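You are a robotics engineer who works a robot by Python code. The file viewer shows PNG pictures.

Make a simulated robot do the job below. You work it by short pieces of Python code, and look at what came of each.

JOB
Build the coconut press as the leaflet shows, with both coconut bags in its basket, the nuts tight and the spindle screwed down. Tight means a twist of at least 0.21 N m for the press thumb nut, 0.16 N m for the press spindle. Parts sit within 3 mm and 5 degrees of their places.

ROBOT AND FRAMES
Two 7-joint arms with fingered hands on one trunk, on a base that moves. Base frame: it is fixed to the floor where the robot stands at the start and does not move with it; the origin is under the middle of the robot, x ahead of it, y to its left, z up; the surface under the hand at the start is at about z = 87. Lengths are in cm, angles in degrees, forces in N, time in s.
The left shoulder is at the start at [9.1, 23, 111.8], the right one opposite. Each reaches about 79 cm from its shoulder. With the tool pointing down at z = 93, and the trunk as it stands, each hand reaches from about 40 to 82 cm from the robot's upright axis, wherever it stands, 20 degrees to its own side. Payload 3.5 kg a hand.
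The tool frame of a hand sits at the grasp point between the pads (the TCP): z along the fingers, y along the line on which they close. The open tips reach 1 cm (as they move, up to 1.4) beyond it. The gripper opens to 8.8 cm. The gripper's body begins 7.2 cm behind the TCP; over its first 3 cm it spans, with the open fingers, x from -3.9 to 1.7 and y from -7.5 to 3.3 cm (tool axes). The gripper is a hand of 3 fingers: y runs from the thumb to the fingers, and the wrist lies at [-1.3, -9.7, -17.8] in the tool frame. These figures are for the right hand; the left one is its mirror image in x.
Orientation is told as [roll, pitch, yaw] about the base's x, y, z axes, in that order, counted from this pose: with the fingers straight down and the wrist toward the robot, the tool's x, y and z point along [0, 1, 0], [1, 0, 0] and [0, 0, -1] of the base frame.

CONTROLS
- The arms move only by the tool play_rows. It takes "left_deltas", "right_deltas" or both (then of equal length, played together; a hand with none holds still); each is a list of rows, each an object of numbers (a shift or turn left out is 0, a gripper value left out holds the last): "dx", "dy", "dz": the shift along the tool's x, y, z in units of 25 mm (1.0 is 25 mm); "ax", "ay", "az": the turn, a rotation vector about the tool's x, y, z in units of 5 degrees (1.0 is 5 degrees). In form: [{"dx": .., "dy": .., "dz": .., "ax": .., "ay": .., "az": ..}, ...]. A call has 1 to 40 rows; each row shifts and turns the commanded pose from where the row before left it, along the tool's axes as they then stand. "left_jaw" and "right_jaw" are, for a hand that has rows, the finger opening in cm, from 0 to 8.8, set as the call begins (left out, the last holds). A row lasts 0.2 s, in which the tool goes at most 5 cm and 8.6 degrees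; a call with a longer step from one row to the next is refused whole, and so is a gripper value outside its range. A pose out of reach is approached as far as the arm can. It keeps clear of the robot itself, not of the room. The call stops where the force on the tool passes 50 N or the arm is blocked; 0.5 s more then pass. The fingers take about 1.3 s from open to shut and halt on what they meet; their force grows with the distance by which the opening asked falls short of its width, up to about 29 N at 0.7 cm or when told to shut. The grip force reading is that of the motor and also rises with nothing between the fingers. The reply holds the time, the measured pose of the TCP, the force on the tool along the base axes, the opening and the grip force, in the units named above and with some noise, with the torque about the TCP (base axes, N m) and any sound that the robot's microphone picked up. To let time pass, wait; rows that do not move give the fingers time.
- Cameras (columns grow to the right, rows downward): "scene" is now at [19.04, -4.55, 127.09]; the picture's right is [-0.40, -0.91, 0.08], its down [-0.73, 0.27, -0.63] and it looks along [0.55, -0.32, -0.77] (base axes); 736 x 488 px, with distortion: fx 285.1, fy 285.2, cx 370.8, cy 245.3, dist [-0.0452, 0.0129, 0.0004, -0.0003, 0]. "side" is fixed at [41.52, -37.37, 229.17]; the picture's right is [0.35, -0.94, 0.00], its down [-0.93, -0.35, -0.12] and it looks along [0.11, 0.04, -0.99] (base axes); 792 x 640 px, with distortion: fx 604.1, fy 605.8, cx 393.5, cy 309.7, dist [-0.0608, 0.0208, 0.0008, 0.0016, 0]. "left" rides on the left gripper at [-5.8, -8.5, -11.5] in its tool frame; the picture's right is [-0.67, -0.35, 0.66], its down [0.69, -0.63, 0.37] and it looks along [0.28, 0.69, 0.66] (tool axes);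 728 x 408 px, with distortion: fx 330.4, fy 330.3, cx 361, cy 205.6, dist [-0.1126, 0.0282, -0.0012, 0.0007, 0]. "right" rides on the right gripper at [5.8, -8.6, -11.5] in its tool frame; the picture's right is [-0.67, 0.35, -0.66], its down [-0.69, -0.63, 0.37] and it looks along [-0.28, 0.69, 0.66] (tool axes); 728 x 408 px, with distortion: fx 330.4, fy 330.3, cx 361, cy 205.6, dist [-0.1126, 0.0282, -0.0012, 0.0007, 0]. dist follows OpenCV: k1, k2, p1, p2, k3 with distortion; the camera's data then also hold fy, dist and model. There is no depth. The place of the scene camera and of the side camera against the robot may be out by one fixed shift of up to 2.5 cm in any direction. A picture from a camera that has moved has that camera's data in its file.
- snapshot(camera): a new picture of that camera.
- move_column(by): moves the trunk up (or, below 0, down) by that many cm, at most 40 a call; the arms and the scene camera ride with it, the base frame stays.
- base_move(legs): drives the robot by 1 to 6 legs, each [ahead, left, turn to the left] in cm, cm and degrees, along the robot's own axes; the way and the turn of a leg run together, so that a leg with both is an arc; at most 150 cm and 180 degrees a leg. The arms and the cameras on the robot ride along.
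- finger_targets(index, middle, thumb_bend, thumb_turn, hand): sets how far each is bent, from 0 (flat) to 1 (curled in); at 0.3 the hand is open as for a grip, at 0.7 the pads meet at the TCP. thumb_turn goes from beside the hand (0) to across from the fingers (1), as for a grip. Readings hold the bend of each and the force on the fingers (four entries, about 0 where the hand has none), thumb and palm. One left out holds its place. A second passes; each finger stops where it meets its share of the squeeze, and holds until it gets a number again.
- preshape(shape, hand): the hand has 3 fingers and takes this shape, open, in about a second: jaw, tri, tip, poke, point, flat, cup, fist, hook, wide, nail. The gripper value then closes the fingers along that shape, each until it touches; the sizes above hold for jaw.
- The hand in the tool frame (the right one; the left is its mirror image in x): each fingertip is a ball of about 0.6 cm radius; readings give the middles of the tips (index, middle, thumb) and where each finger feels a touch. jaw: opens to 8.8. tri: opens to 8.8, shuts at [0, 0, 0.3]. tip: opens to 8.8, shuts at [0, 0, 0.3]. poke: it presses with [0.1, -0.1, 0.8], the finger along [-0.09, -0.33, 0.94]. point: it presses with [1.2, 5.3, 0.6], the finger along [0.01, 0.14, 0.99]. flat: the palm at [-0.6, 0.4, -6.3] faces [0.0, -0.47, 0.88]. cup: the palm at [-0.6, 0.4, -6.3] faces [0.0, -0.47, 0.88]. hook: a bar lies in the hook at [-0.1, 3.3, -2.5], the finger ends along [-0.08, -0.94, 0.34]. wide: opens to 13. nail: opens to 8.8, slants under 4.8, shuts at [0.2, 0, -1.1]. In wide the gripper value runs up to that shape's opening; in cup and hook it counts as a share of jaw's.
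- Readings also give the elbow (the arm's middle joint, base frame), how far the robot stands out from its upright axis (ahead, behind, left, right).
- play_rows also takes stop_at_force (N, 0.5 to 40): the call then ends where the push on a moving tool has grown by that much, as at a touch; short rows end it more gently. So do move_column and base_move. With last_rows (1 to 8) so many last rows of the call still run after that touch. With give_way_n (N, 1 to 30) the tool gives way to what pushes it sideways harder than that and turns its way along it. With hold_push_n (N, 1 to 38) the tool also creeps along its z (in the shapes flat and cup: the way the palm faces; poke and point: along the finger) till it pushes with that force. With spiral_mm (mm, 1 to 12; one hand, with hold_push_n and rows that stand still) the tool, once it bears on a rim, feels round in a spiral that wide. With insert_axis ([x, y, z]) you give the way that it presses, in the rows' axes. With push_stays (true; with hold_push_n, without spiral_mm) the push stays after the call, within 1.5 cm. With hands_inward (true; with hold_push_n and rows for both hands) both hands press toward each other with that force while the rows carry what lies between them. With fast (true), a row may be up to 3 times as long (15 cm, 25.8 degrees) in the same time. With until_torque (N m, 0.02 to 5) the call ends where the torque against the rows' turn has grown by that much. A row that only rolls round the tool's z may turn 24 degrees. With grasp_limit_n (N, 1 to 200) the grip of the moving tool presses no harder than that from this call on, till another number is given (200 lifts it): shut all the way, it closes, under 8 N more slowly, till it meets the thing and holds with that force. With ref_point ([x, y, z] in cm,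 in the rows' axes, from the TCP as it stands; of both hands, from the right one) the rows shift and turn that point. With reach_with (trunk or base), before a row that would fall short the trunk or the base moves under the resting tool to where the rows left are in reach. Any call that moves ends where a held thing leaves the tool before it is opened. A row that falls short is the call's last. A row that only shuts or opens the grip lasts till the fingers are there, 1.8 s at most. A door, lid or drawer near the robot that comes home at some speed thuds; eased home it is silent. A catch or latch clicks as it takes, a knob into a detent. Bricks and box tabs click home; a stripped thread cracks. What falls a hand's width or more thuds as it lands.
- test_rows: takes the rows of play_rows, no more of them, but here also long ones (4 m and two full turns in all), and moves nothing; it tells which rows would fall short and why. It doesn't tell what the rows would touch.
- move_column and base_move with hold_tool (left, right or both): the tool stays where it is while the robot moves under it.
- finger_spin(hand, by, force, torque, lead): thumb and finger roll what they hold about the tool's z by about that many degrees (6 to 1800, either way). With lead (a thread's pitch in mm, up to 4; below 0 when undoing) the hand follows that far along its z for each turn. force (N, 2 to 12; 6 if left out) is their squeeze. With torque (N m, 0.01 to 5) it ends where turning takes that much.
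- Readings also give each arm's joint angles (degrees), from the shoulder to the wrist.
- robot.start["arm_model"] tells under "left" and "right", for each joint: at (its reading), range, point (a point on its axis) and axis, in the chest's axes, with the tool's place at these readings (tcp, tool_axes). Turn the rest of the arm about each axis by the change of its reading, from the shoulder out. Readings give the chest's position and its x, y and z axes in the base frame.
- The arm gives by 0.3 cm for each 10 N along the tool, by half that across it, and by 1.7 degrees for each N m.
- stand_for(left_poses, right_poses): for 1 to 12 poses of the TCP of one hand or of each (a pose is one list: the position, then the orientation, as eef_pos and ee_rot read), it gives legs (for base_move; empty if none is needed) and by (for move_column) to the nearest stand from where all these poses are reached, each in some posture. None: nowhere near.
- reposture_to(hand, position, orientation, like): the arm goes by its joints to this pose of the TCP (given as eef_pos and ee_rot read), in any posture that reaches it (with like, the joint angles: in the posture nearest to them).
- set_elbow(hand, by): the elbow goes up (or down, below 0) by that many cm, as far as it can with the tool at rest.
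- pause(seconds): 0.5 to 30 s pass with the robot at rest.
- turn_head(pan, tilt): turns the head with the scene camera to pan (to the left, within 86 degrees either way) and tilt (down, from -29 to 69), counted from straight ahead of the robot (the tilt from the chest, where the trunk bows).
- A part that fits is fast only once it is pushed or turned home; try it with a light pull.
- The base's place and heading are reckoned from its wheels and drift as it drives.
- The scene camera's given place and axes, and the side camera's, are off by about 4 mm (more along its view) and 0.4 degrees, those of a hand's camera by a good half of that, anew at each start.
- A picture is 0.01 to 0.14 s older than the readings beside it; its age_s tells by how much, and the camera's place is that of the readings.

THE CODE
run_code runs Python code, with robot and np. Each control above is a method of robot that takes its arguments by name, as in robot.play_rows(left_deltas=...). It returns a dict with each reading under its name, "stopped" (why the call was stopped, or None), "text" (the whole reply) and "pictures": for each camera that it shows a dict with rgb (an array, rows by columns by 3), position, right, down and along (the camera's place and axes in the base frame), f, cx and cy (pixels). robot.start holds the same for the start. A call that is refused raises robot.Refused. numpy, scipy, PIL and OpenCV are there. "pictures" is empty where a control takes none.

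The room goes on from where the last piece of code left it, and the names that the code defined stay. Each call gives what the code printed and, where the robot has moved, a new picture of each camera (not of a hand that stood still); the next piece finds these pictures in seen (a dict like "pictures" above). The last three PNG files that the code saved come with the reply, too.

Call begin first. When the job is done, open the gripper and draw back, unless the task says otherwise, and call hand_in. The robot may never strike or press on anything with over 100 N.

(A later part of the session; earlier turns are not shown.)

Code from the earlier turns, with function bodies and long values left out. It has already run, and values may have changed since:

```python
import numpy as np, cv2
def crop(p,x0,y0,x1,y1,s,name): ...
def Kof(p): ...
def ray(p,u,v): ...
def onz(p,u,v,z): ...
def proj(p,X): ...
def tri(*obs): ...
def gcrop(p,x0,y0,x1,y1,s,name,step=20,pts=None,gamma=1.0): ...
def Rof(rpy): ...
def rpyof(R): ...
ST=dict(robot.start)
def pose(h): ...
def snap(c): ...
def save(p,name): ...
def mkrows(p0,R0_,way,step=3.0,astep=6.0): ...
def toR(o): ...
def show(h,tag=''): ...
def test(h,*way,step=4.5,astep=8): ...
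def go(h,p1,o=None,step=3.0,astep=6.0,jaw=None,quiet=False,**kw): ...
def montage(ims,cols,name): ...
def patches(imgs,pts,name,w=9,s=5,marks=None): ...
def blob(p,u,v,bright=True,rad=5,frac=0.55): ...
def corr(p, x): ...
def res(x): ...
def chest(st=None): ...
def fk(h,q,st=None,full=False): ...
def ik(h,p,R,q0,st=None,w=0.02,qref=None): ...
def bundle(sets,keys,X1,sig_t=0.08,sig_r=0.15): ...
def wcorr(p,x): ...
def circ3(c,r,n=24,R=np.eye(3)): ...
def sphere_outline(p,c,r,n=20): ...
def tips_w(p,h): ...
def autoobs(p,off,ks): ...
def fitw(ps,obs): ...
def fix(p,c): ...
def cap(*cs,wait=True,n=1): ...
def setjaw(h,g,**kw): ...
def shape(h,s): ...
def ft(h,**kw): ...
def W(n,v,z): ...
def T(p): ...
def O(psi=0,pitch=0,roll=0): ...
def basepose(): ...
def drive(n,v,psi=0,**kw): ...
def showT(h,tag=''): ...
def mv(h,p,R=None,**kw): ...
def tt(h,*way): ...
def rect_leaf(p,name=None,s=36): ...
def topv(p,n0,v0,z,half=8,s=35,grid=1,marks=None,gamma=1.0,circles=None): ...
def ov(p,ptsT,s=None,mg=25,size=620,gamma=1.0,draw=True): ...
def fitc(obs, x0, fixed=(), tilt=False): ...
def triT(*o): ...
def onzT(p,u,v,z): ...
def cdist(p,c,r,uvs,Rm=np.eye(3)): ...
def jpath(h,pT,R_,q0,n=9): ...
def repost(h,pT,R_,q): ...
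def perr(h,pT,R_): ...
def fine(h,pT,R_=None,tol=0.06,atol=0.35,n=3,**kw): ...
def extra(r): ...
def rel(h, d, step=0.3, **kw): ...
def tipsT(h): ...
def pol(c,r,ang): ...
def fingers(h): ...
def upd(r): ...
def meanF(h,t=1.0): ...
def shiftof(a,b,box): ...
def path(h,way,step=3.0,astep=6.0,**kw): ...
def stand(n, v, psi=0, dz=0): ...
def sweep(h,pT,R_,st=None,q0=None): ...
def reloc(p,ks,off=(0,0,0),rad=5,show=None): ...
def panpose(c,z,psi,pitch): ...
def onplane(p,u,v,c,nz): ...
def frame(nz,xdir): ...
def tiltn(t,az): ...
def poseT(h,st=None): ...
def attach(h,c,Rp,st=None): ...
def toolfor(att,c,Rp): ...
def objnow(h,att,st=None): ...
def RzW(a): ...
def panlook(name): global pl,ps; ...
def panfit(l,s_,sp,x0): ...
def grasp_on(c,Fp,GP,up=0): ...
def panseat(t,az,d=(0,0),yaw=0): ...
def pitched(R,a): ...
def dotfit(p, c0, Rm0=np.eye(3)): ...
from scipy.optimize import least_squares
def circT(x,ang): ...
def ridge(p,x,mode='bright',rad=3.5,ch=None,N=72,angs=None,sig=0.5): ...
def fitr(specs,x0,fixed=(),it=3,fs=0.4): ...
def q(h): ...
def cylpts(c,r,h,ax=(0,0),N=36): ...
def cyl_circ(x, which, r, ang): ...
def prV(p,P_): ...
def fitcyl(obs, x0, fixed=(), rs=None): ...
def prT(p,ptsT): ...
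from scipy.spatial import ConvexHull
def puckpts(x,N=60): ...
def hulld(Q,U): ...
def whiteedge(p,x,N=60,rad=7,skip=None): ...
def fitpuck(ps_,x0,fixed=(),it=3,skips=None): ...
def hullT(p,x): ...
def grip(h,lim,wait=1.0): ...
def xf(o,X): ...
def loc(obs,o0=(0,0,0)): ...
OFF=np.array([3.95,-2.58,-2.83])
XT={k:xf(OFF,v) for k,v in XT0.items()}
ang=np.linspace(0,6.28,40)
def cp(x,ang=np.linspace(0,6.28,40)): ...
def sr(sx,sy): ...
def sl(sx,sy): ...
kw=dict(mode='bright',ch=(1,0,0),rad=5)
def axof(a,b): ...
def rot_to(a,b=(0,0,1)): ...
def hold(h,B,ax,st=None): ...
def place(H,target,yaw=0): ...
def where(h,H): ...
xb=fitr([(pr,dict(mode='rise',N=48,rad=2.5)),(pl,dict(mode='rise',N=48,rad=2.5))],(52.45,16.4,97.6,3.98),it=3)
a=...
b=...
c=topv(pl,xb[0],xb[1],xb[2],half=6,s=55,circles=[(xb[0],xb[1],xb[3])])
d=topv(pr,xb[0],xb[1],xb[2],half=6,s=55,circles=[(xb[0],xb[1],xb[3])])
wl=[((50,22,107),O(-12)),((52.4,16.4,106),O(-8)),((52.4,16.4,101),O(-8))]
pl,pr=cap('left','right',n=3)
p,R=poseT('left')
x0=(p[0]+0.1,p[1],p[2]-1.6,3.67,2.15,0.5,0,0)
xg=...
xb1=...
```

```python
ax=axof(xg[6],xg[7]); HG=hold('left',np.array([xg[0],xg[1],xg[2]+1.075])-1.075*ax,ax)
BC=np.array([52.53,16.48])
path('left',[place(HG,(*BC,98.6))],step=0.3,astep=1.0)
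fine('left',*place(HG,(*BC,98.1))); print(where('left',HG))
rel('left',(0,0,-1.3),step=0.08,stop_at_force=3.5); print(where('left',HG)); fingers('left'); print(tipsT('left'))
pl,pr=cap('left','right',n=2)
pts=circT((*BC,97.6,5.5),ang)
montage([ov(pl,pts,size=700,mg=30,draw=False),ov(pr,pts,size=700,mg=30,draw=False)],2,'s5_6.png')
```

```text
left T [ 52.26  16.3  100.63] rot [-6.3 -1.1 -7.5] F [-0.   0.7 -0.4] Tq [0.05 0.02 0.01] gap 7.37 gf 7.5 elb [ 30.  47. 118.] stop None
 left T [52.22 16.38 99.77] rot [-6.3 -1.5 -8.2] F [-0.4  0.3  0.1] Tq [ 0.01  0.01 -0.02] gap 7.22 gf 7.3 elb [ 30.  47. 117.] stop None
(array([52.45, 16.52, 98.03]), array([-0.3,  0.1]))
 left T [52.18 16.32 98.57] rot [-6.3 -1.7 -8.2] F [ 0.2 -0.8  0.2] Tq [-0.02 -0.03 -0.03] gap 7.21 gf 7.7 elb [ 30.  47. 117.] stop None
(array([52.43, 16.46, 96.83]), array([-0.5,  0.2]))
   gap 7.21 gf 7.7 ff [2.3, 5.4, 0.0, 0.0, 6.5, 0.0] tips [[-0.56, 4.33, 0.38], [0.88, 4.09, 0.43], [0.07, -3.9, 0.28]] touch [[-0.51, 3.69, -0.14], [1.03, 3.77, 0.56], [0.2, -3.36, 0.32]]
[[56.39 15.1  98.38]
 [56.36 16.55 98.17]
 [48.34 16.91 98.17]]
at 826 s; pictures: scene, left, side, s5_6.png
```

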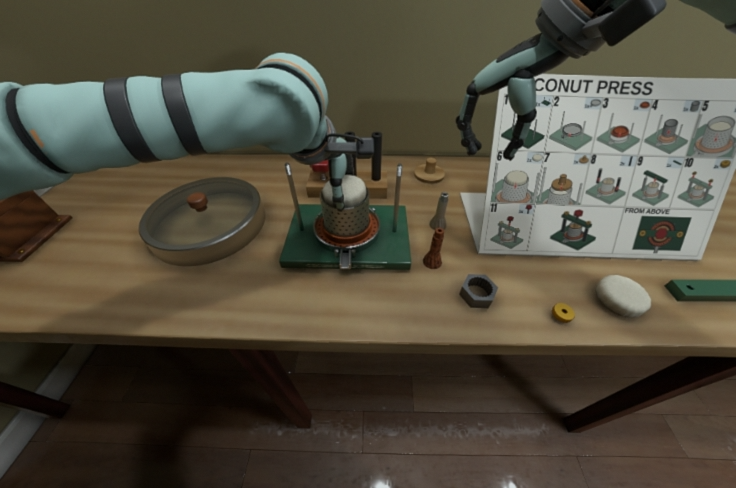

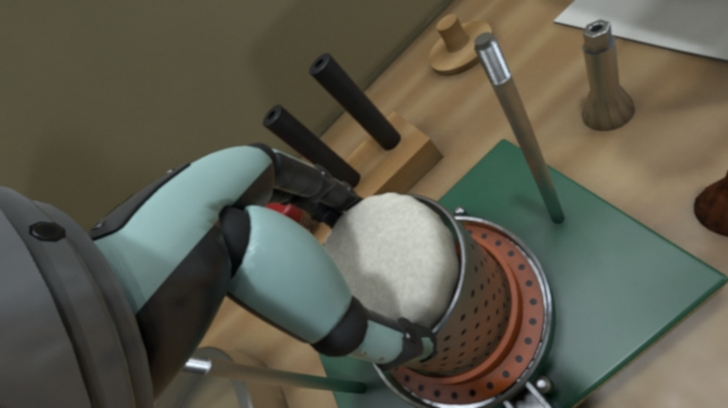

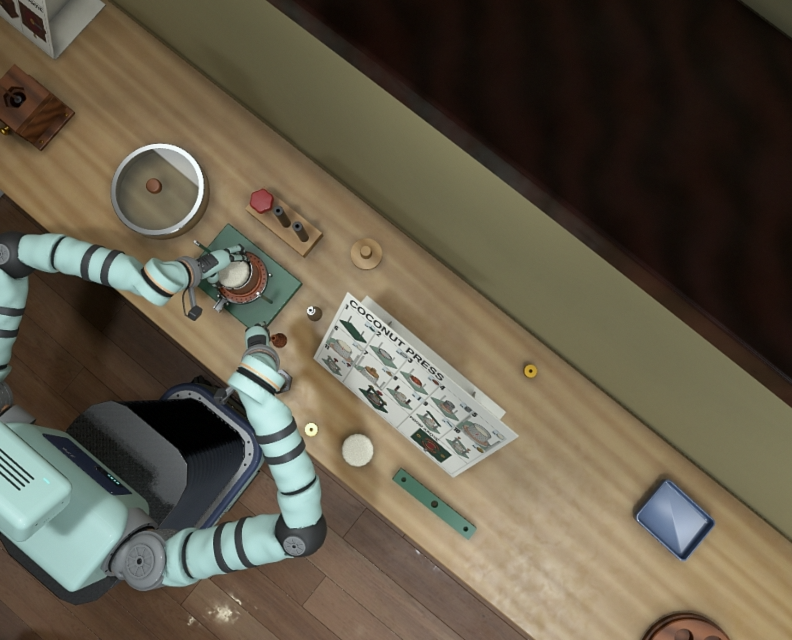

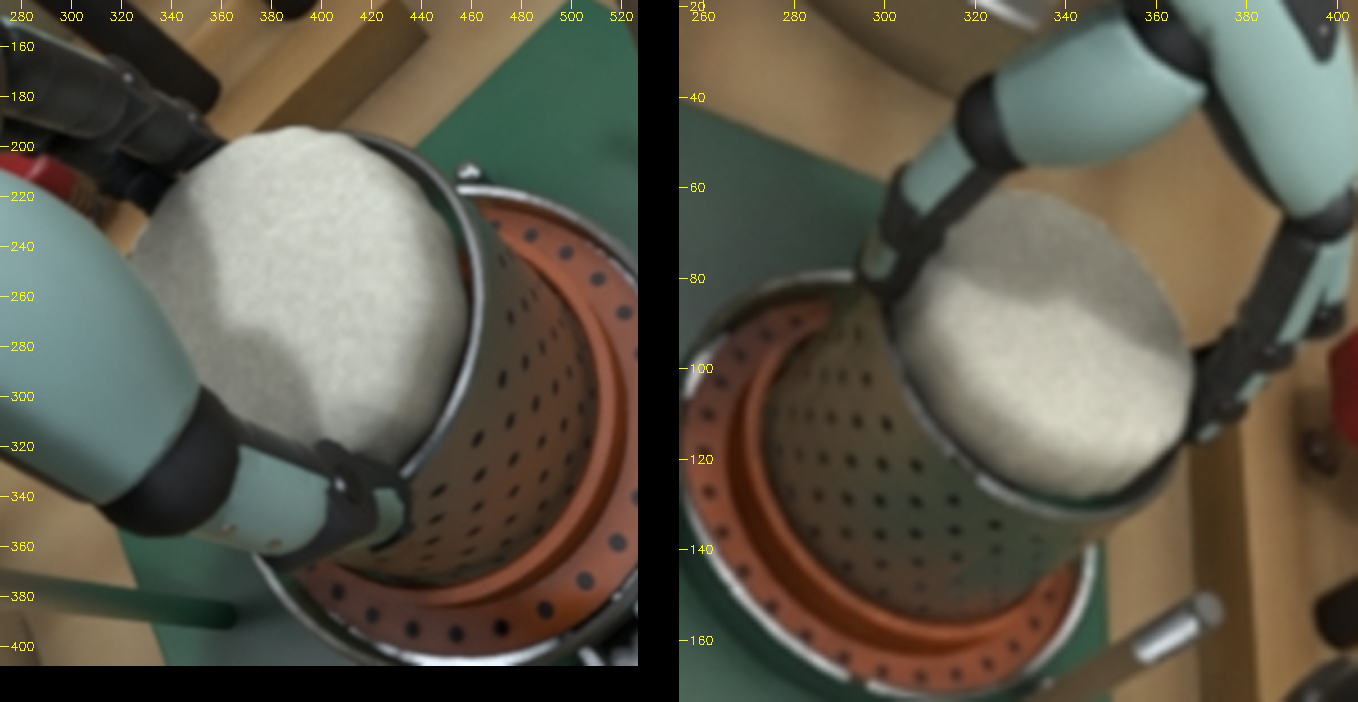

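```python
rel('left',(0.05,0,0.17),step=0.06); fingers('left'); print(where('left',HG))
r=setjaw('left',8.8); print([l for l in r['text'].split('\n') if 'sound' in l or 'heard' in l or 'thud' in l]); fingers('left')
upd(robot.pause(seconds=0.6)); print([k for k in ST if 'sound' in k or 'hear' in k])
rel('left',(0,0,3),step=0.6)
path('left',[((50,20,108),O(-10))],step=1.5)
pl,pr=cap('left','right',n=2)
pts=circT((*BC,97.6,5.5),ang)
montage([ov(pl,pts,size=700,mg=30,draw=False),ov(pr,pts,size=700,mg=30,draw=False)],2,'s5_7.png')
```

```text
left T [52.35 16.38 98.81] rot [-6.3 -1.4 -8.2] F [-0.  -0.5 -0.6] Tq [ 0.01 -0.02  0.01] gap 6.78 gf 7.2 elb [ 30.  47. 117.] stop None
   gap 6.78 gf 7.2 ff [1.9, 4.4, 0.0, 0.0, 6.1, 0.0] tips [[-0.5, 4.31, 0.4], [0.87, 3.99, 0.35], [-0.15, -3.75, 0.28]] touch [[-0.42, 3.86, -0.08], [0.76, 3.68, 0.34], [0.02, -3.42, 0.27]]
(array([52.58, 16.52, 97.07]), array([-0.2,  0.1]))
[]
   gap 8.07 gf 0.1 ff [0.0, 0.1, 0.0, 0.1, 0.0, 0.1] tips [[-0.49, 4.74, 0.27], [0.9, 4.99, 0.26], [-0.07, -4.99, 0.03]] touch None
[]
 left T [ 52.32  16.12 101.78] rot [-6.3 -1.4 -8.2] F [ 0.2  0.1 -0.3] Tq [ 0.01  0.   -0.03] gap 8.07 gf 0.0 elb [ 30.  47. 118.] stop None
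 left T [ 49.9   20.2  107.95] rot [ 0.   0.1 -9.9] F [ 0.5 -0.2 -0.3] Tq [-0.01  0.01 -0.02] gap 8.07 gf 0.0 elb [ 28.  49. 122.] stop None
at 838 s; pictures: scene, left, side, s5_7.png
```

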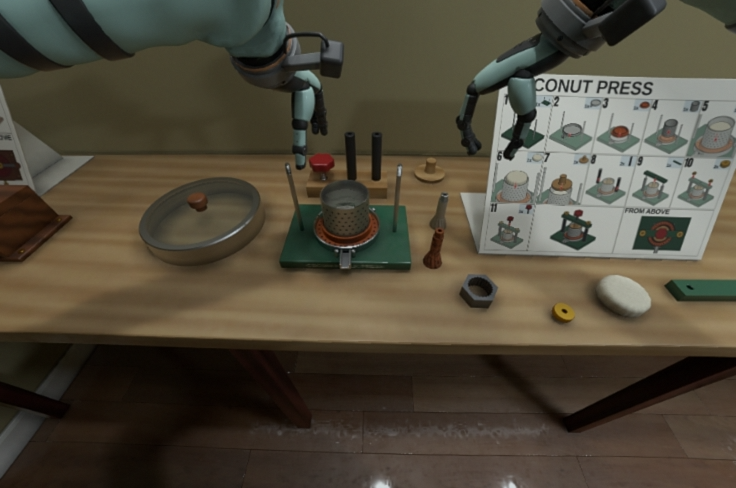

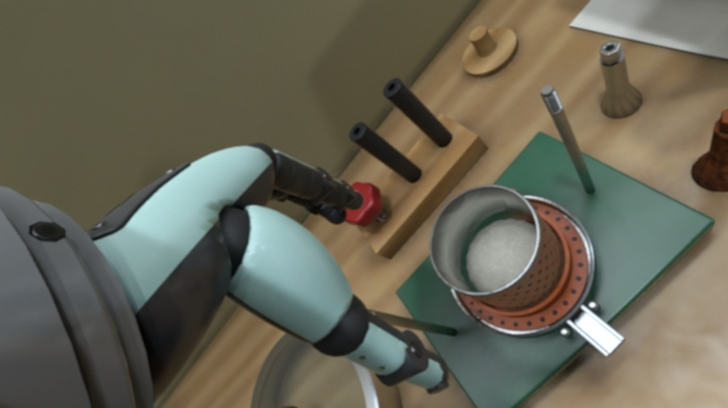

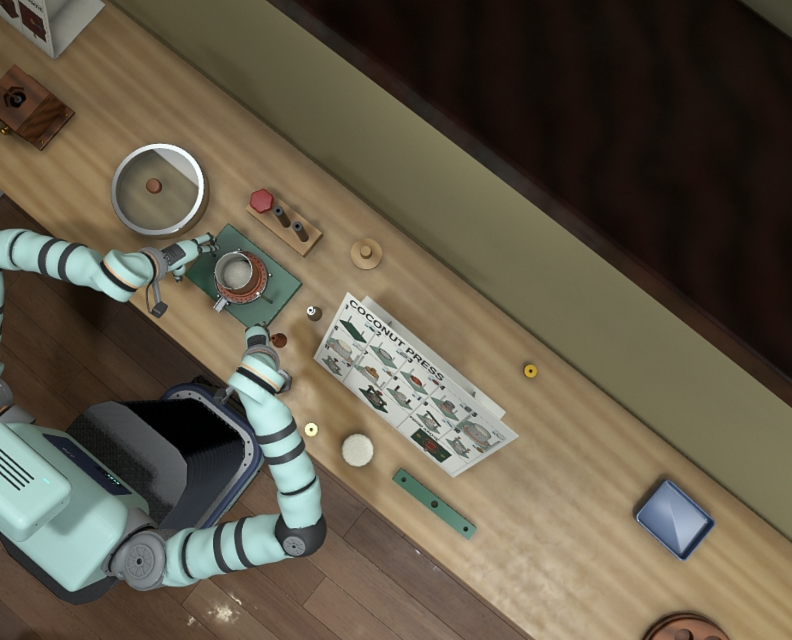

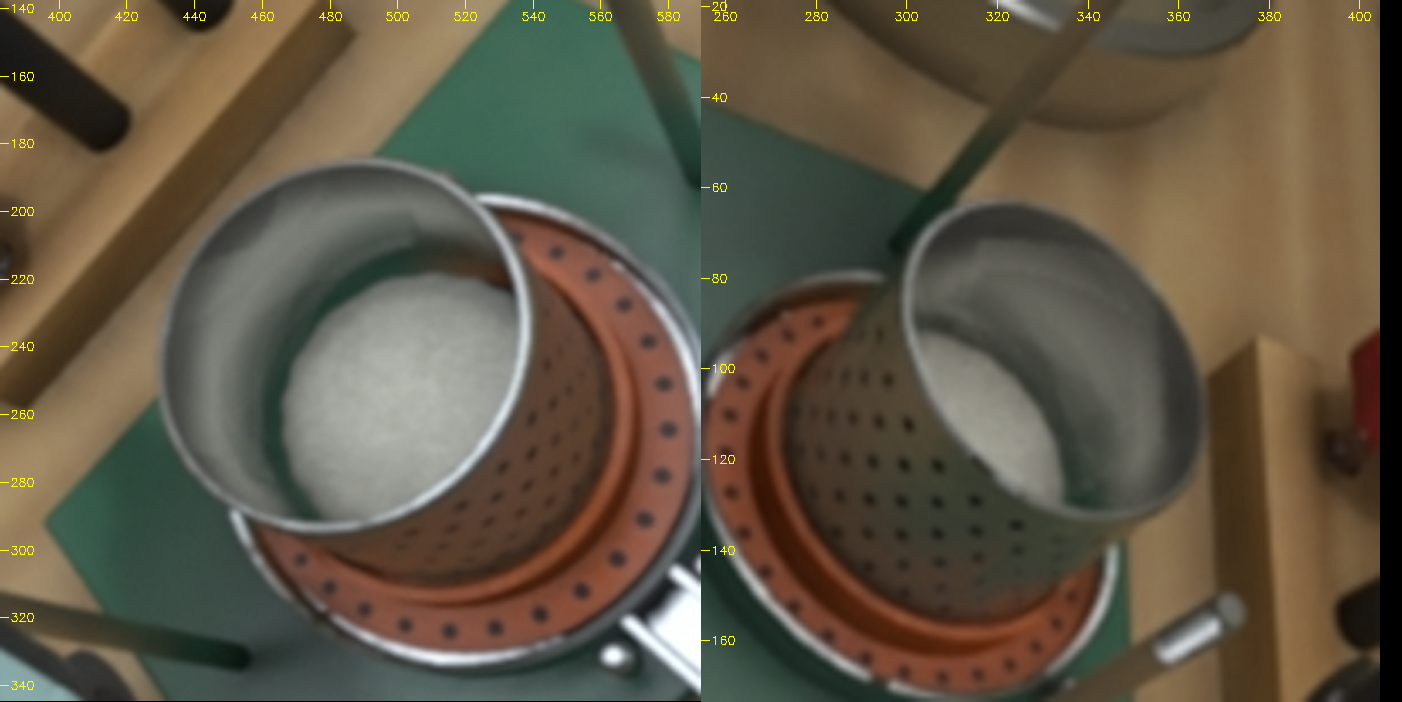

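```python
def inrim(p,r=3.75):
    Q=prT(p,circT((*BC,97.6,r),ang)); eq=ConvexHull(Q).equations
    return lambda u,v: (eq[:,:2]@[u,v]+eq[:,2]).max()>0
xg,E=fitpuck([pl,pr],(*BC,90.36,3.67,2.15,0.5,0,0),fixed=(3,4,5,6,7),skips={0:inrim(pl),1:inrim(pr)})
b1=xf(OFF,[34,-25.4,89]); print(b1)
w=[((36,-14,108),O(10,5)),((b1[0]-4,b1[1],100),O(-10))]
print(tt('right',*w,((b1[0],b1[1],88.6),O(-10))))
path('right',w,step=2.5); setjaw('right',8.8); print(q('right'))
R1=cap('right',n=3)[0]
path('right',[((b1[0],b1[1],94),O(-10))],step=1.5)
R2,ps=cap('right','scene',n=3)
x0=(b1[0],b1[1],86.97,3.67,2.15,0.5)
montage([ov(R1,hullT(R1,x0),size=600),ov(R2,hullT(R2,x0),size=600)],2,'s6_1.png')
```

```text
puck [52.19 16.52 90.29  3.67  2.15  0.5   0.    0.  ] [26, 17] med 0.41
[ 35.78 -27.21  89.  ]
every row is in reach
 right T [ 31.83 -27.1  100.18] rot [  0.   0. -10.] F [-0.5  0.  -0.6] Tq [-0.02  0.   -0.02] gap 2.97 gf 0.0 elb [ -5. -37. 122.] stop None
[ 79. 124. -66. 133. 100. -60.  64.]
Traceback (most recent call last):
  File "code127", line 9, in <module>
    R1=cap('right',n=3)[0]
       ~~~~~~~~~~~~~~~~^^^
KeyError: 0
at 851 s; pictures: scene, right, side
```

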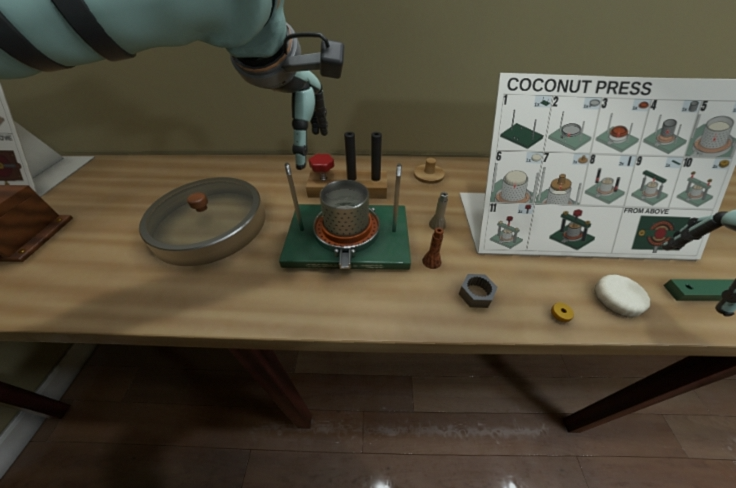

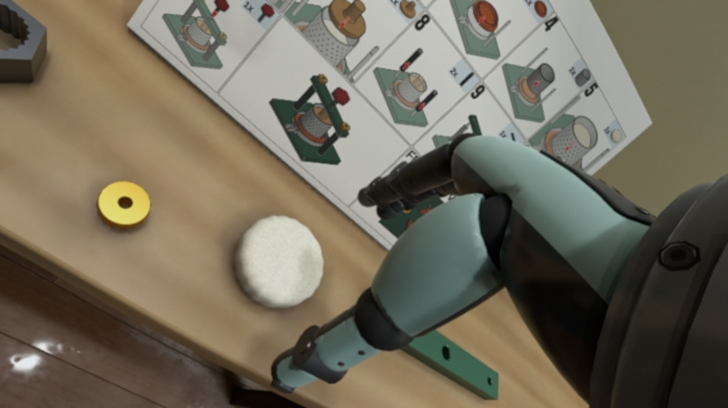

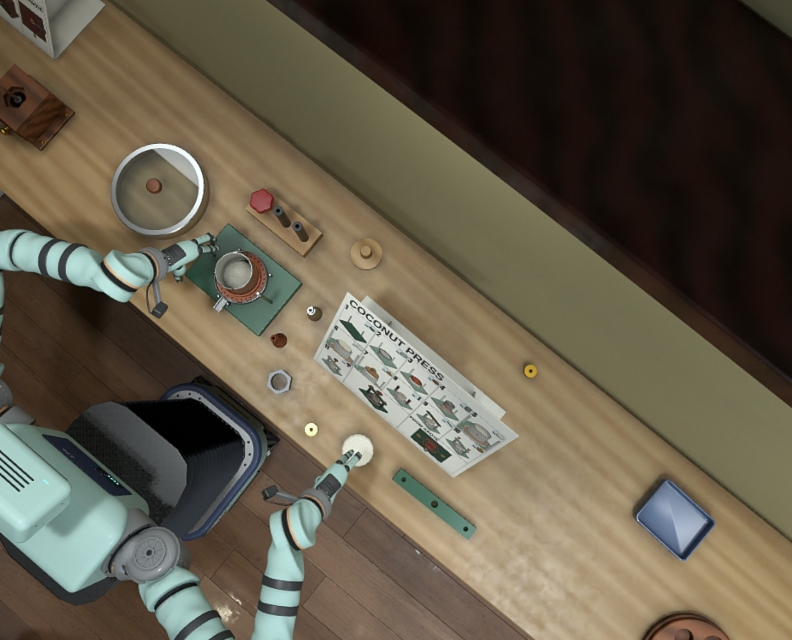

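```python
R1=cap('right',n=3)
path('right',[((b1[0],b1[1],94),O(-10))],step=1.5)
R2,ps=cap('right','scene',n=3)
x0=(b1[0],b1[1],86.97,3.67,2.15,0.5)
xg,E=fitpuck([R1,R2],x0,fixed=(2,4,5),skips={1:lambda u,v:(v>300 and u>283)})
xg,E=fitpuck([R1,R2],xg,fixed=(2,5),skips={1:lambda u,v:(v>300 and u>283)})
montage([ov(R1,hullT(R1,xg),size=600),ov(R2,hullT(R2,xg),size=600)],2,'s6_1.png'); print(q('right'))
```

```text
right T [ 35.82 -27.32  93.85] rot [  0.    0.1 -10. ] F [-0.3  0.1 -0.5] Tq [ 0.03  0.02 -0.01] gap 8.16 gf 0.0 elb [  0. -38. 120.] stop None
puck [ 36.44 -28.51  86.97   3.61   2.15   0.5 ] [54, 43] med 0.73
puck [ 36.39 -28.48  86.97   3.57   2.31   0.5 ] [54, 43] med 0.69
[ 73. 114. -70. 128.  84. -55.  72.]
at 859 s; pictures: scene, right, side, s6_1.png
```

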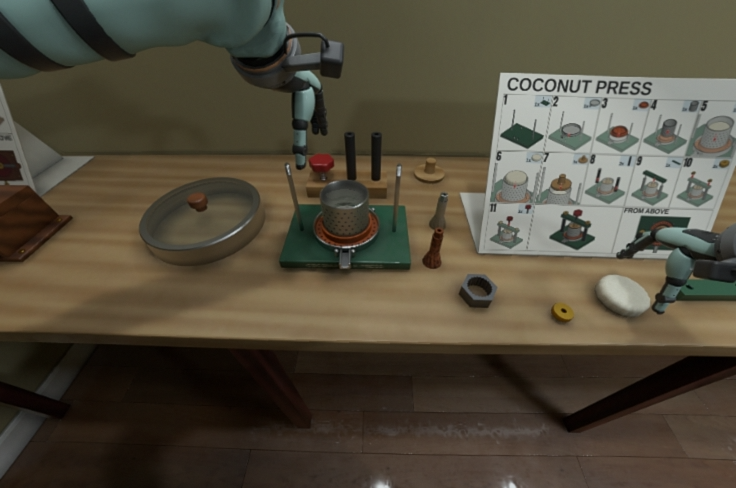

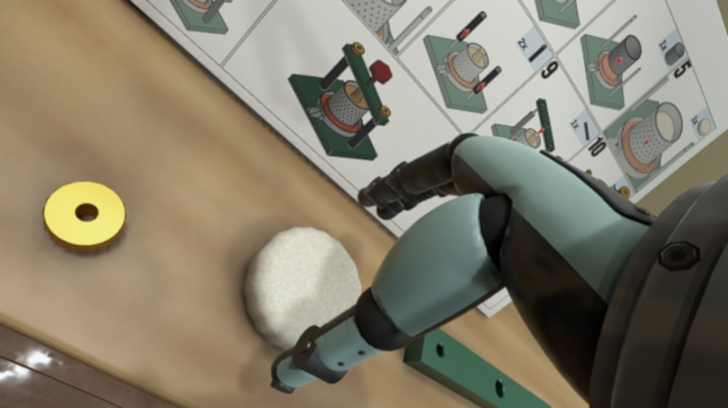

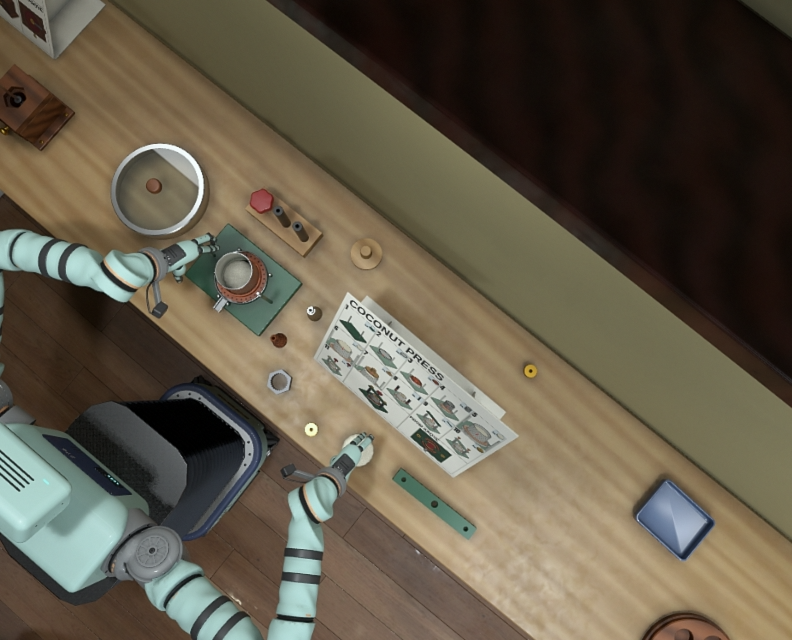

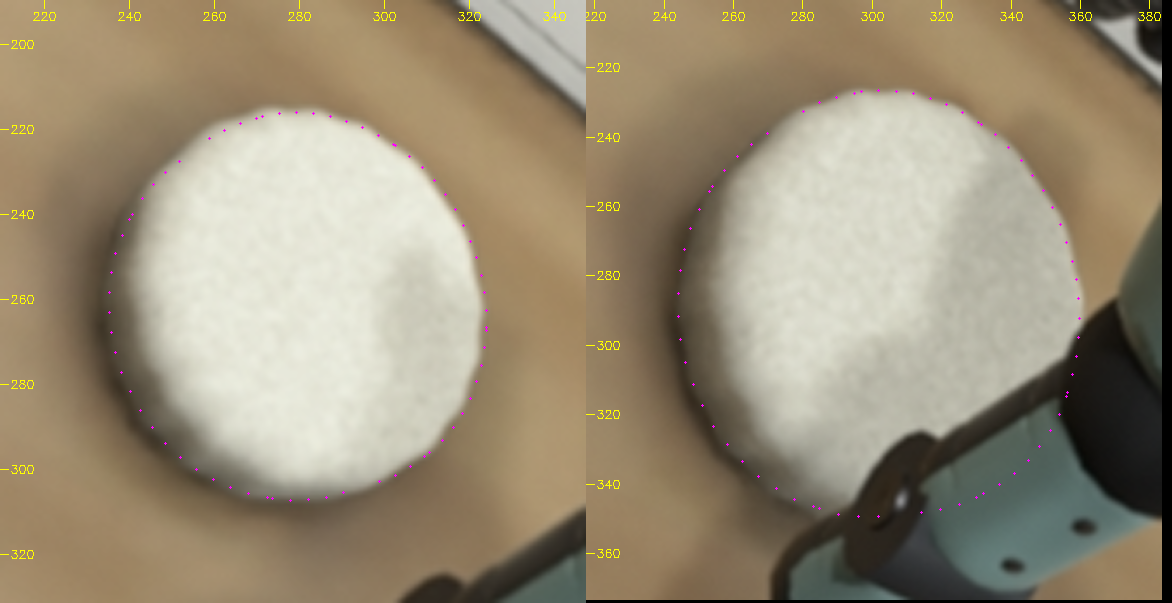

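```python
N1=triT((R1,*blob(R1,124.5,202,bright=False,rad=7)),(R2,*blob(R2,86.5,212,bright=False,rad=10))); print('nut1',N1); NUTPICS=(R1,R2)
fine('right',(36.38,-28.35,91.0),O(-10))
path('right',[((36.38,-28.35,88.65),O(-10))],step=0.25,stop_at_force=5)
fine('right',(36.38,-28.35,88.6),O(-10))
print(tipsT('right')); fingers('right')
grip('right',7)
rel('right',(0,0,2.5),step=0.3); fingers('right')
path('left',[((47,34,108),O(-30,10))],step=2.5); setjaw('left',3)
w=[((35,-27,104),O(-8)),((38,-8,107),O(0)),((46,14,107),O(5))]
print(tt('right',*w))
path('right',w,step=1.5,astep=3); fingers('right'); print(q('right'))
```

```text
nut1 (array([ 33.79, -17.03,  88.51]), [0.01, 0.01])
 right T [ 36.45 -28.48  90.9 ] rot [  0.   0. -10.] F [ 0.1  0.9 -0.2] Tq [ 0.01 -0.04 -0.02] gap 8.16 gf 0.1 elb [  1. -38. 119.] stop None
 right T [ 36.23 -28.27  88.72] rot [  0.   0. -10.] F [-0.2  0.  -0.3] Tq [-0.    0.01  0.02] gap 8.16 gf 0.2 elb [  2. -38. 118.] stop None
 right T [ 36.42 -28.42  88.56] rot [ 0.1 -0.5 -9.4] F [1.5 0.2 0.3] Tq [-0.    0.01  0.01] gap 8.16 gf 0.0 elb [  2. -38. 119.] stop None
[[ 41.11 -28.72  88.31]
 [ 41.25 -30.08  88.23]
 [ 31.55 -27.61  88.43]]
   gap 8.16 gf 0.0 ff [0.0, 0.0, 0.1, 0.0, 0.1, 0.0] tips [[0.47, 4.68, 0.29], [-0.85, 5.04, 0.37], [0.0, -4.93, 0.09]] touch None
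 right T [ 36.44 -28.4   88.57] rot [ 0.1 -0.6 -9.4] F [ 1.1 -0.2 -0.2] Tq [ 0.01 -0.01 -0.02] gap 7.46 gf 6.7 elb [  2. -38. 119.] stop None
   gap 7.46 gf 6.7 ff [1.7, 3.2, 0.0, 0.1, 4.5, 0.1] tips [[0.44, 4.18, 0.48], [-1.04, 3.86, 0.3], [0.01, -4.16, 0.27]] touch [[0.39, 3.65, -0.36], [-0.83, 3.44, 0.26], [0.0, -3.61, -0.01]]
 right T [ 36.35 -28.44  91.17] rot [ 0.1 -0.5 -9.4] F [-0.1  0.2 -0.5] Tq [-0.01 -0.   -0.01] gap 7.47 gf 7.5 elb [  1. -38. 120.] stop None
   gap 7.47 gf 7.5 ff [1.5, 3.0, 0.0, 0.1, 4.7, 0.1] tips [[0.44, 4.18, 0.48], [-1.04, 3.86, 0.3], [0.01, -4.16, 0.27]] touch [[0.41, 3.59, -0.34], [-0.81, 3.46, 0.35], [0.02, -3.55, -0.05]]
 left T [ 46.92  34.11 108.15] rot [  0.4   9.8 -29.7] F [-0.3 -0.2 -0.2] Tq [-0.02  0.    0.  ] gap 8.07 gf 0.3 elb [ 22.  58. 120.] stop None
every row is in reach
 right T [ 46.19  14.07 106.74] rot [0.1 0.2 5. ] F [-0.9 -0.5 -0.5] Tq [-0.02  0.02 -0.01] gap 7.26 gf 7.0 elb [ 28. -15. 121.] stop None
   gap 7.26 gf 7.0 ff [1.2, 3.9, 0.0, 0.0, 5.0, 0.0] tips [[0.52, 4.04, 0.53], [-0.96, 3.83, 0.34], [0.01, -4.16, 0.27]] touch [[0.42, 3.55, -0.4], [-0.85, 3.47, 0.37], [-0.03, -3.66, 0.16]]
[ 113.   40.  -69.   95.  105. -105.  106.]
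at 886 s; pictures: scene, right, left, side
```

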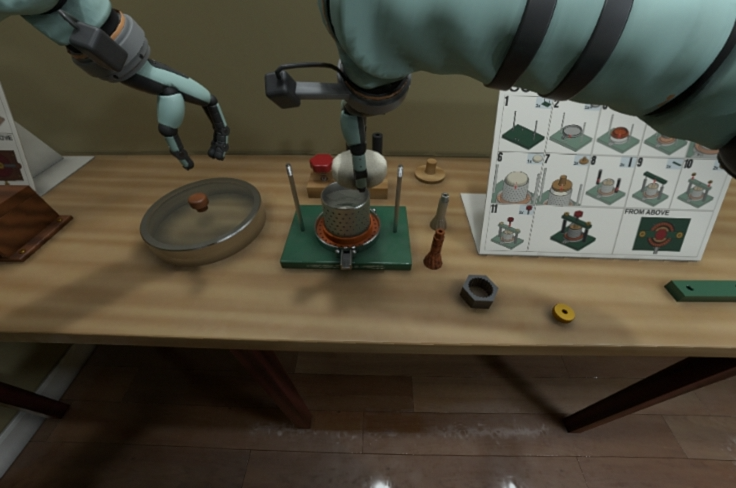

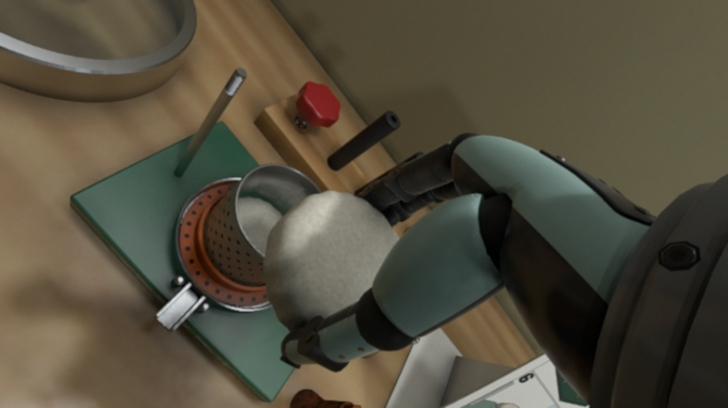

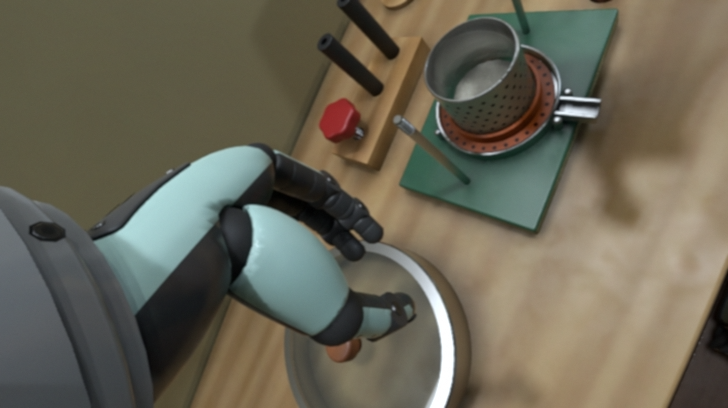

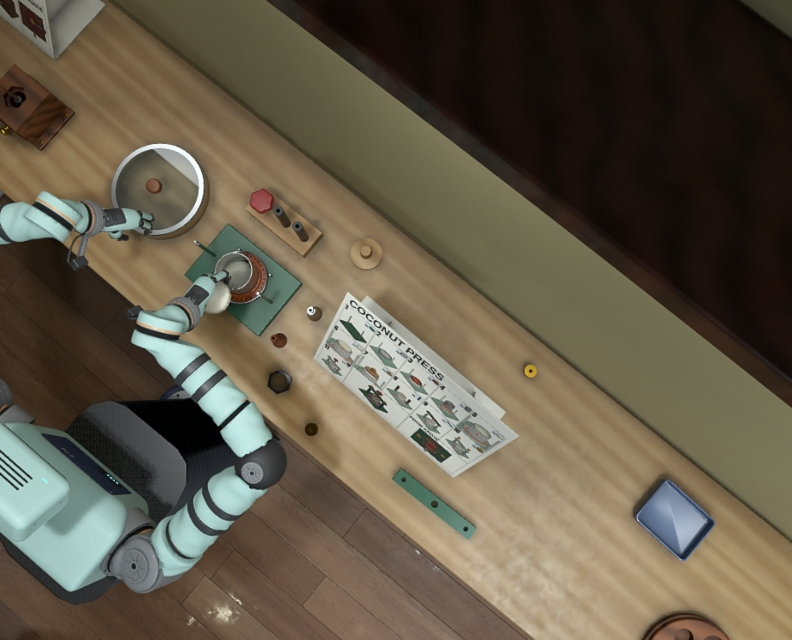

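```python
path('right',[((52.5,16.5,105),O(5)),((52.5,16.5,101.3),O(5))],step=1.0)
fingers('right')
pl,pr=cap('left','right',n=3)
p,R=poseT('right')
x0=(p[0],p[1]-0.1,p[2]-1.6,3.65,2.2,0.5,0,5)
montage([ov(pl,hullT(pl,x0),size=700,mg=50),ov(pr,hullT(pr,x0),size=700,mg=50)],2,'s6_2.png')
```

```text
right T [ 52.46  16.65 101.23] rot [-0.2  0.   5.1] F [ 0.5  0.6 -0.5] Tq [-0.01  0.02 -0.03] gap 7.17 gf 7.2 elb [ 30. -11. 116.] stop None
   gap 7.17 gf 7.2 ff [1.2, 4.0, 0.0, 0.1, 4.9, 0.0] tips [[0.43, 4.01, 0.49], [-0.86, 3.82, 0.41], [0.01, -4.16, 0.27]] touch [[0.44, 3.48, -0.45], [-0.85, 3.54, 0.37], [-0.01, -3.72, 0.07]]
at 889 s; pictures: scene, right, side, s6_2.png
```

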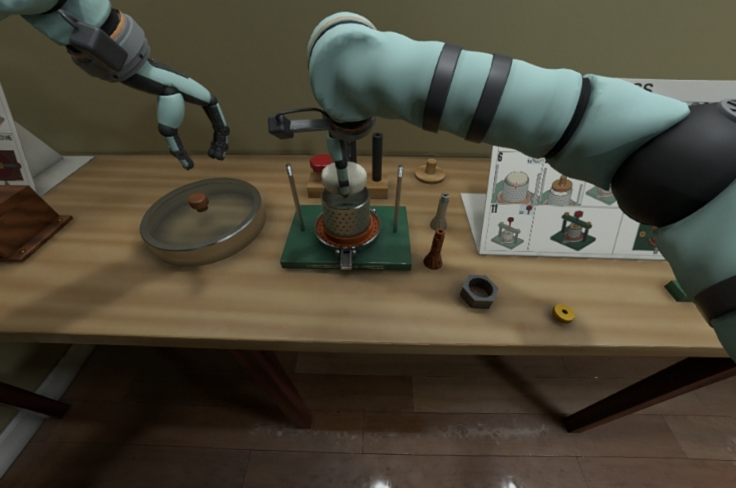

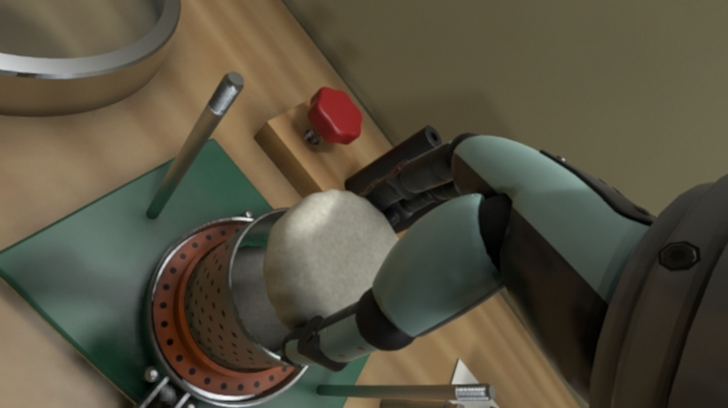

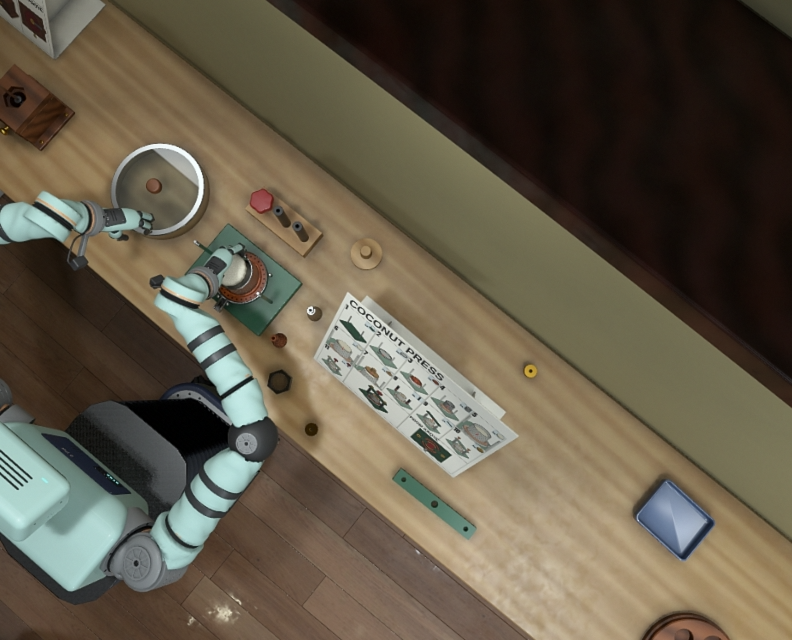

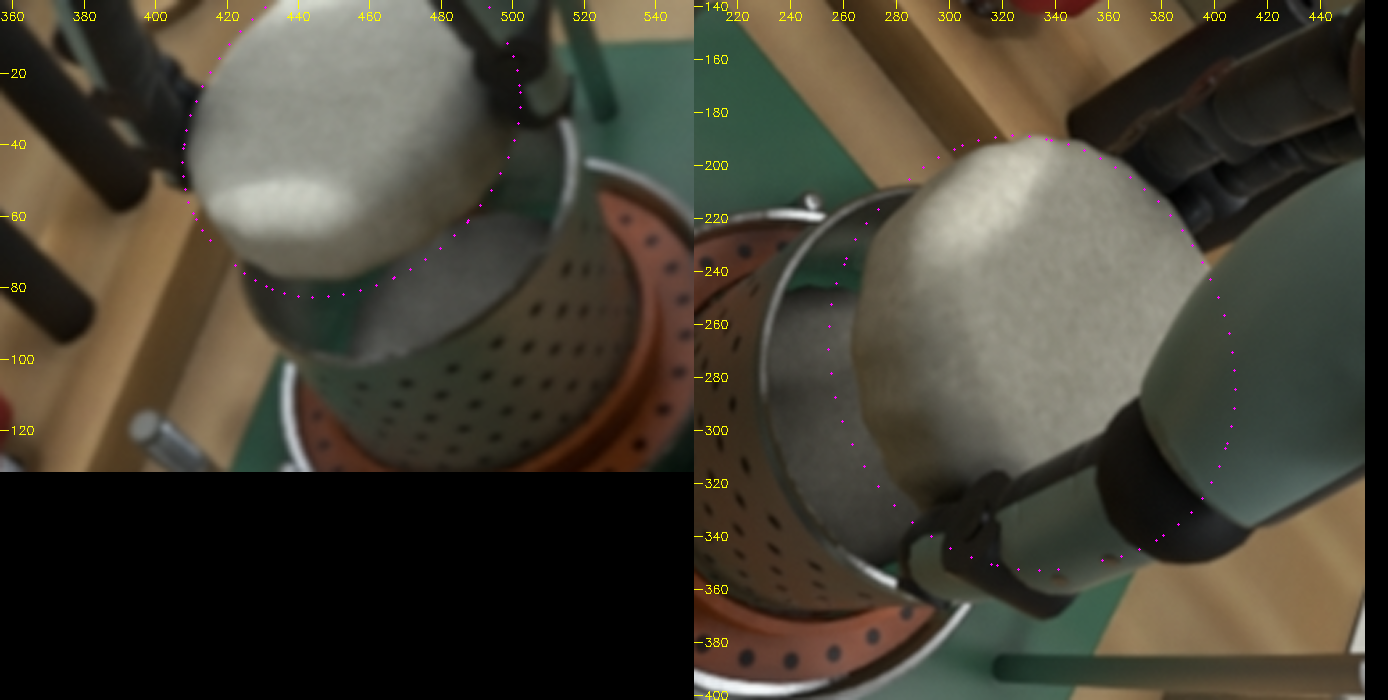

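```python
def sl(sx,sy): return (360+(sx-12)/3.571-0.0,20+(sy-73)/3.571)
def sr(sx,sy): return (220+(sx-737)/2.65,140+(sy-6)/2.65)
UL=np.array([sl(*a) for a in [(262,14),(225,55),(198,110),(188,165),(205,220),(240,260),(280,278),(335,279),(390,262),(450,220),(495,170)]])
UR=np.array([sr(*a) for a in [(1030,135),(975,148),(925,185),(880,235),(858,300),(852,360),(866,430),(895,487),(1085,145),(1135,173),(1180,222),(1205,258)]])
def fitpuck_pts(obs,x0,fixed):
    x=np.array(x0,float); free=[i for i in range(len(x)) if i not in fixed]
    def res(y):
        xx=x.copy(); xx[free]=y; return np.concatenate([hulld(prT(p,puckpts(xx)),e) for p,e in obs])
    s=least_squares(res,x[free]+0.01,loss='soft_l1',x_scale=0.1,diff_step=None); x[free]=s.x; print('puck',np.round(x,2),np.round(np.sqrt((s.fun**2).mean()),2)); return x
xg=fitpuck_pts([(pl,UL),(pr,UR)],x0,(3,4,5))
xg2=fitpuck_pts([(pl,UL),(pr,UR)],x0,(3,4,5,6))
xb1=fitr([(pr,dict(mode='bright',angs=np.arange(70,185,5),rad=5)),(pl,dict(mode='bright',angs=np.arange(110,215,6),rad=3))],(52.5,16.45,97.6,4.07),fixed=(3,))
xb2=fitr([(pr,dict(mode='bright',angs=np.arange(70,185,5),rad=5))],(52.5,16.45,97.6,4.07),fixed=(2,3))
print(p)
montage([ov(pl,list(hullT(pl,xg))+list(circT(xb1,ang)),size=700,mg=30),ov(pr,list(hullT(pr,xg))+list(circT(xb1,ang)),size=700,mg=30)],2,'s6_3.png')
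```

```text
puck [52.66 16.26 99.56  3.65  2.2   0.5  -0.99 -3.08] 1.19
puck [52.62 16.28 99.63  3.65  2.2   0.5   0.   -2.4 ] 1.17
fit [52.48 16.34 97.45  4.07] n [19, 12] med 0.97
fit [52.41 16.31 97.6   4.07] n [20] med 1.74
[ 52.46  16.65 101.25]
at 889 s; pictures: s6_3.png
```

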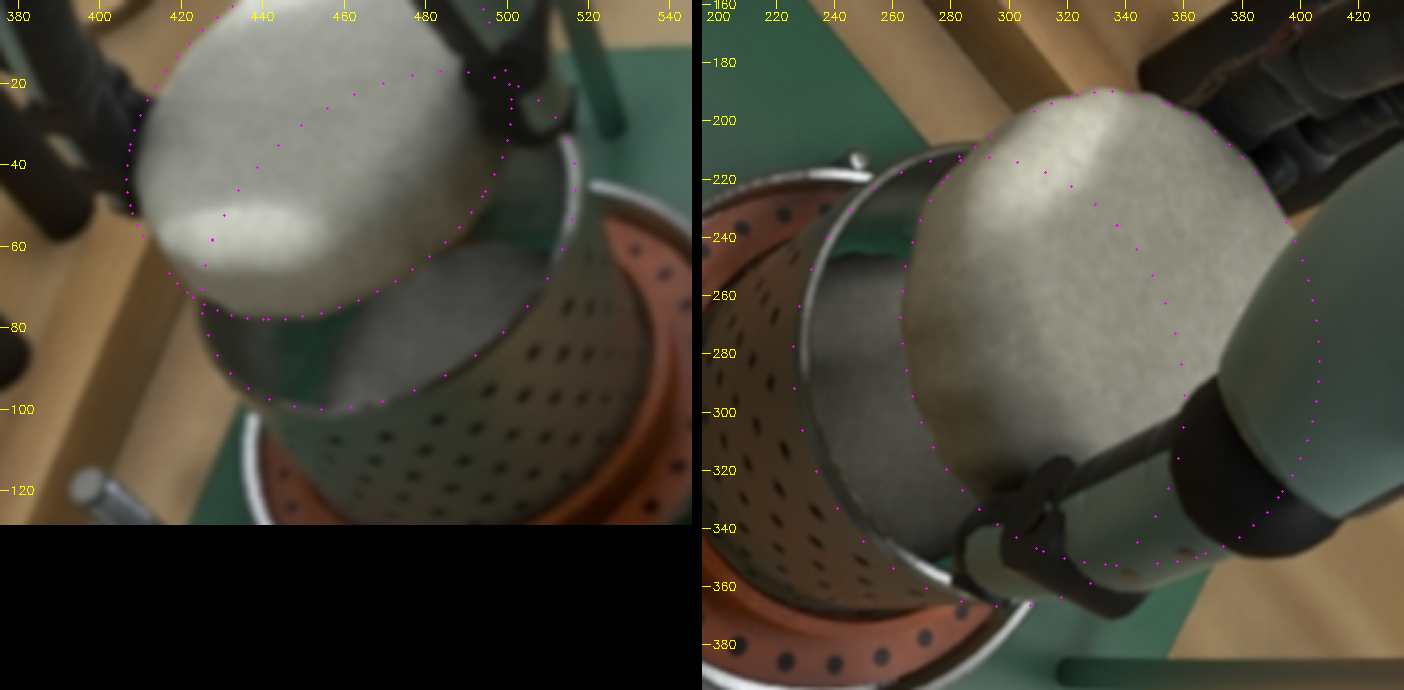

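```python
ax=axof(-0.3,-2.7); HG=hold('right',np.array([52.62,16.27,100.7])-1.1*ax,ax)
BC=np.array([52.55,16.42])
path('right',[place(HG,(*BC,98.6))],step=0.3,astep=1.0)
fine('right',*place(HG,(*BC,98.1))); print(where('right',HG))
rel('right',(0,0,-1.0),step=0.08,stop_at_force=3.5); print(where('right',HG)); fingers('right'); print(tipsT('right'))
pl,pr=cap('left','right',n=2)
pts=circT((*BC,97.6,5.5),ang)
montage([ov(pl,pts,size=700,mg=30,draw=False),ov(pr,pts,size=700,mg=30,draw=False)],2,'s6_4.png')
```

```text
right T [ 52.45  16.67 100.27] rot [-3.   0.7  5. ] F [-0.4 -0.1 -0.7] Tq [ 0.   -0.04  0.04] gap 7.17 gf 6.9 elb [ 30. -10. 116.] stop None
 right T [52.2  16.77 99.77] rot [-2.9  0.9  5.5] F [-0.3 -0.3 -1.2] Tq [-0.04 -0.    0.03] gap 7.17 gf 6.9 elb [ 30. -10. 115.] stop None
(array([52.35, 16.37, 98.14]), array([0.4, 0.1]))
 right T [52.25 16.69 98.7 ] rot [-2.9  0.9  5.5] F [-0.3  0.3  0.2] Tq [-0.01  0.03  0.  ] gap 7.18 gf 7.3 elb [ 30. -11. 115.] stop None
(array([52.4 , 16.29, 97.07]), array([0.4, 0.1]))
   gap 7.18 gf 7.3 ff [1.0, 4.2, 0.0, 0.0, 5.0, 0.0] tips [[0.53, 4.06, 0.46], [-0.92, 3.84, 0.34], [0.01, -4.16, 0.27]] touch [[0.45, 3.6, -0.42], [-0.79, 3.49, 0.4], [-0.02, -3.61, 0.12]]
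[[56.23 17.59 98.15]
 [56.16 16.13 98.35]
 [48.11 16.29 98.5 ]]
at 895 s; pictures: scene, right, side, s6_4.png
```

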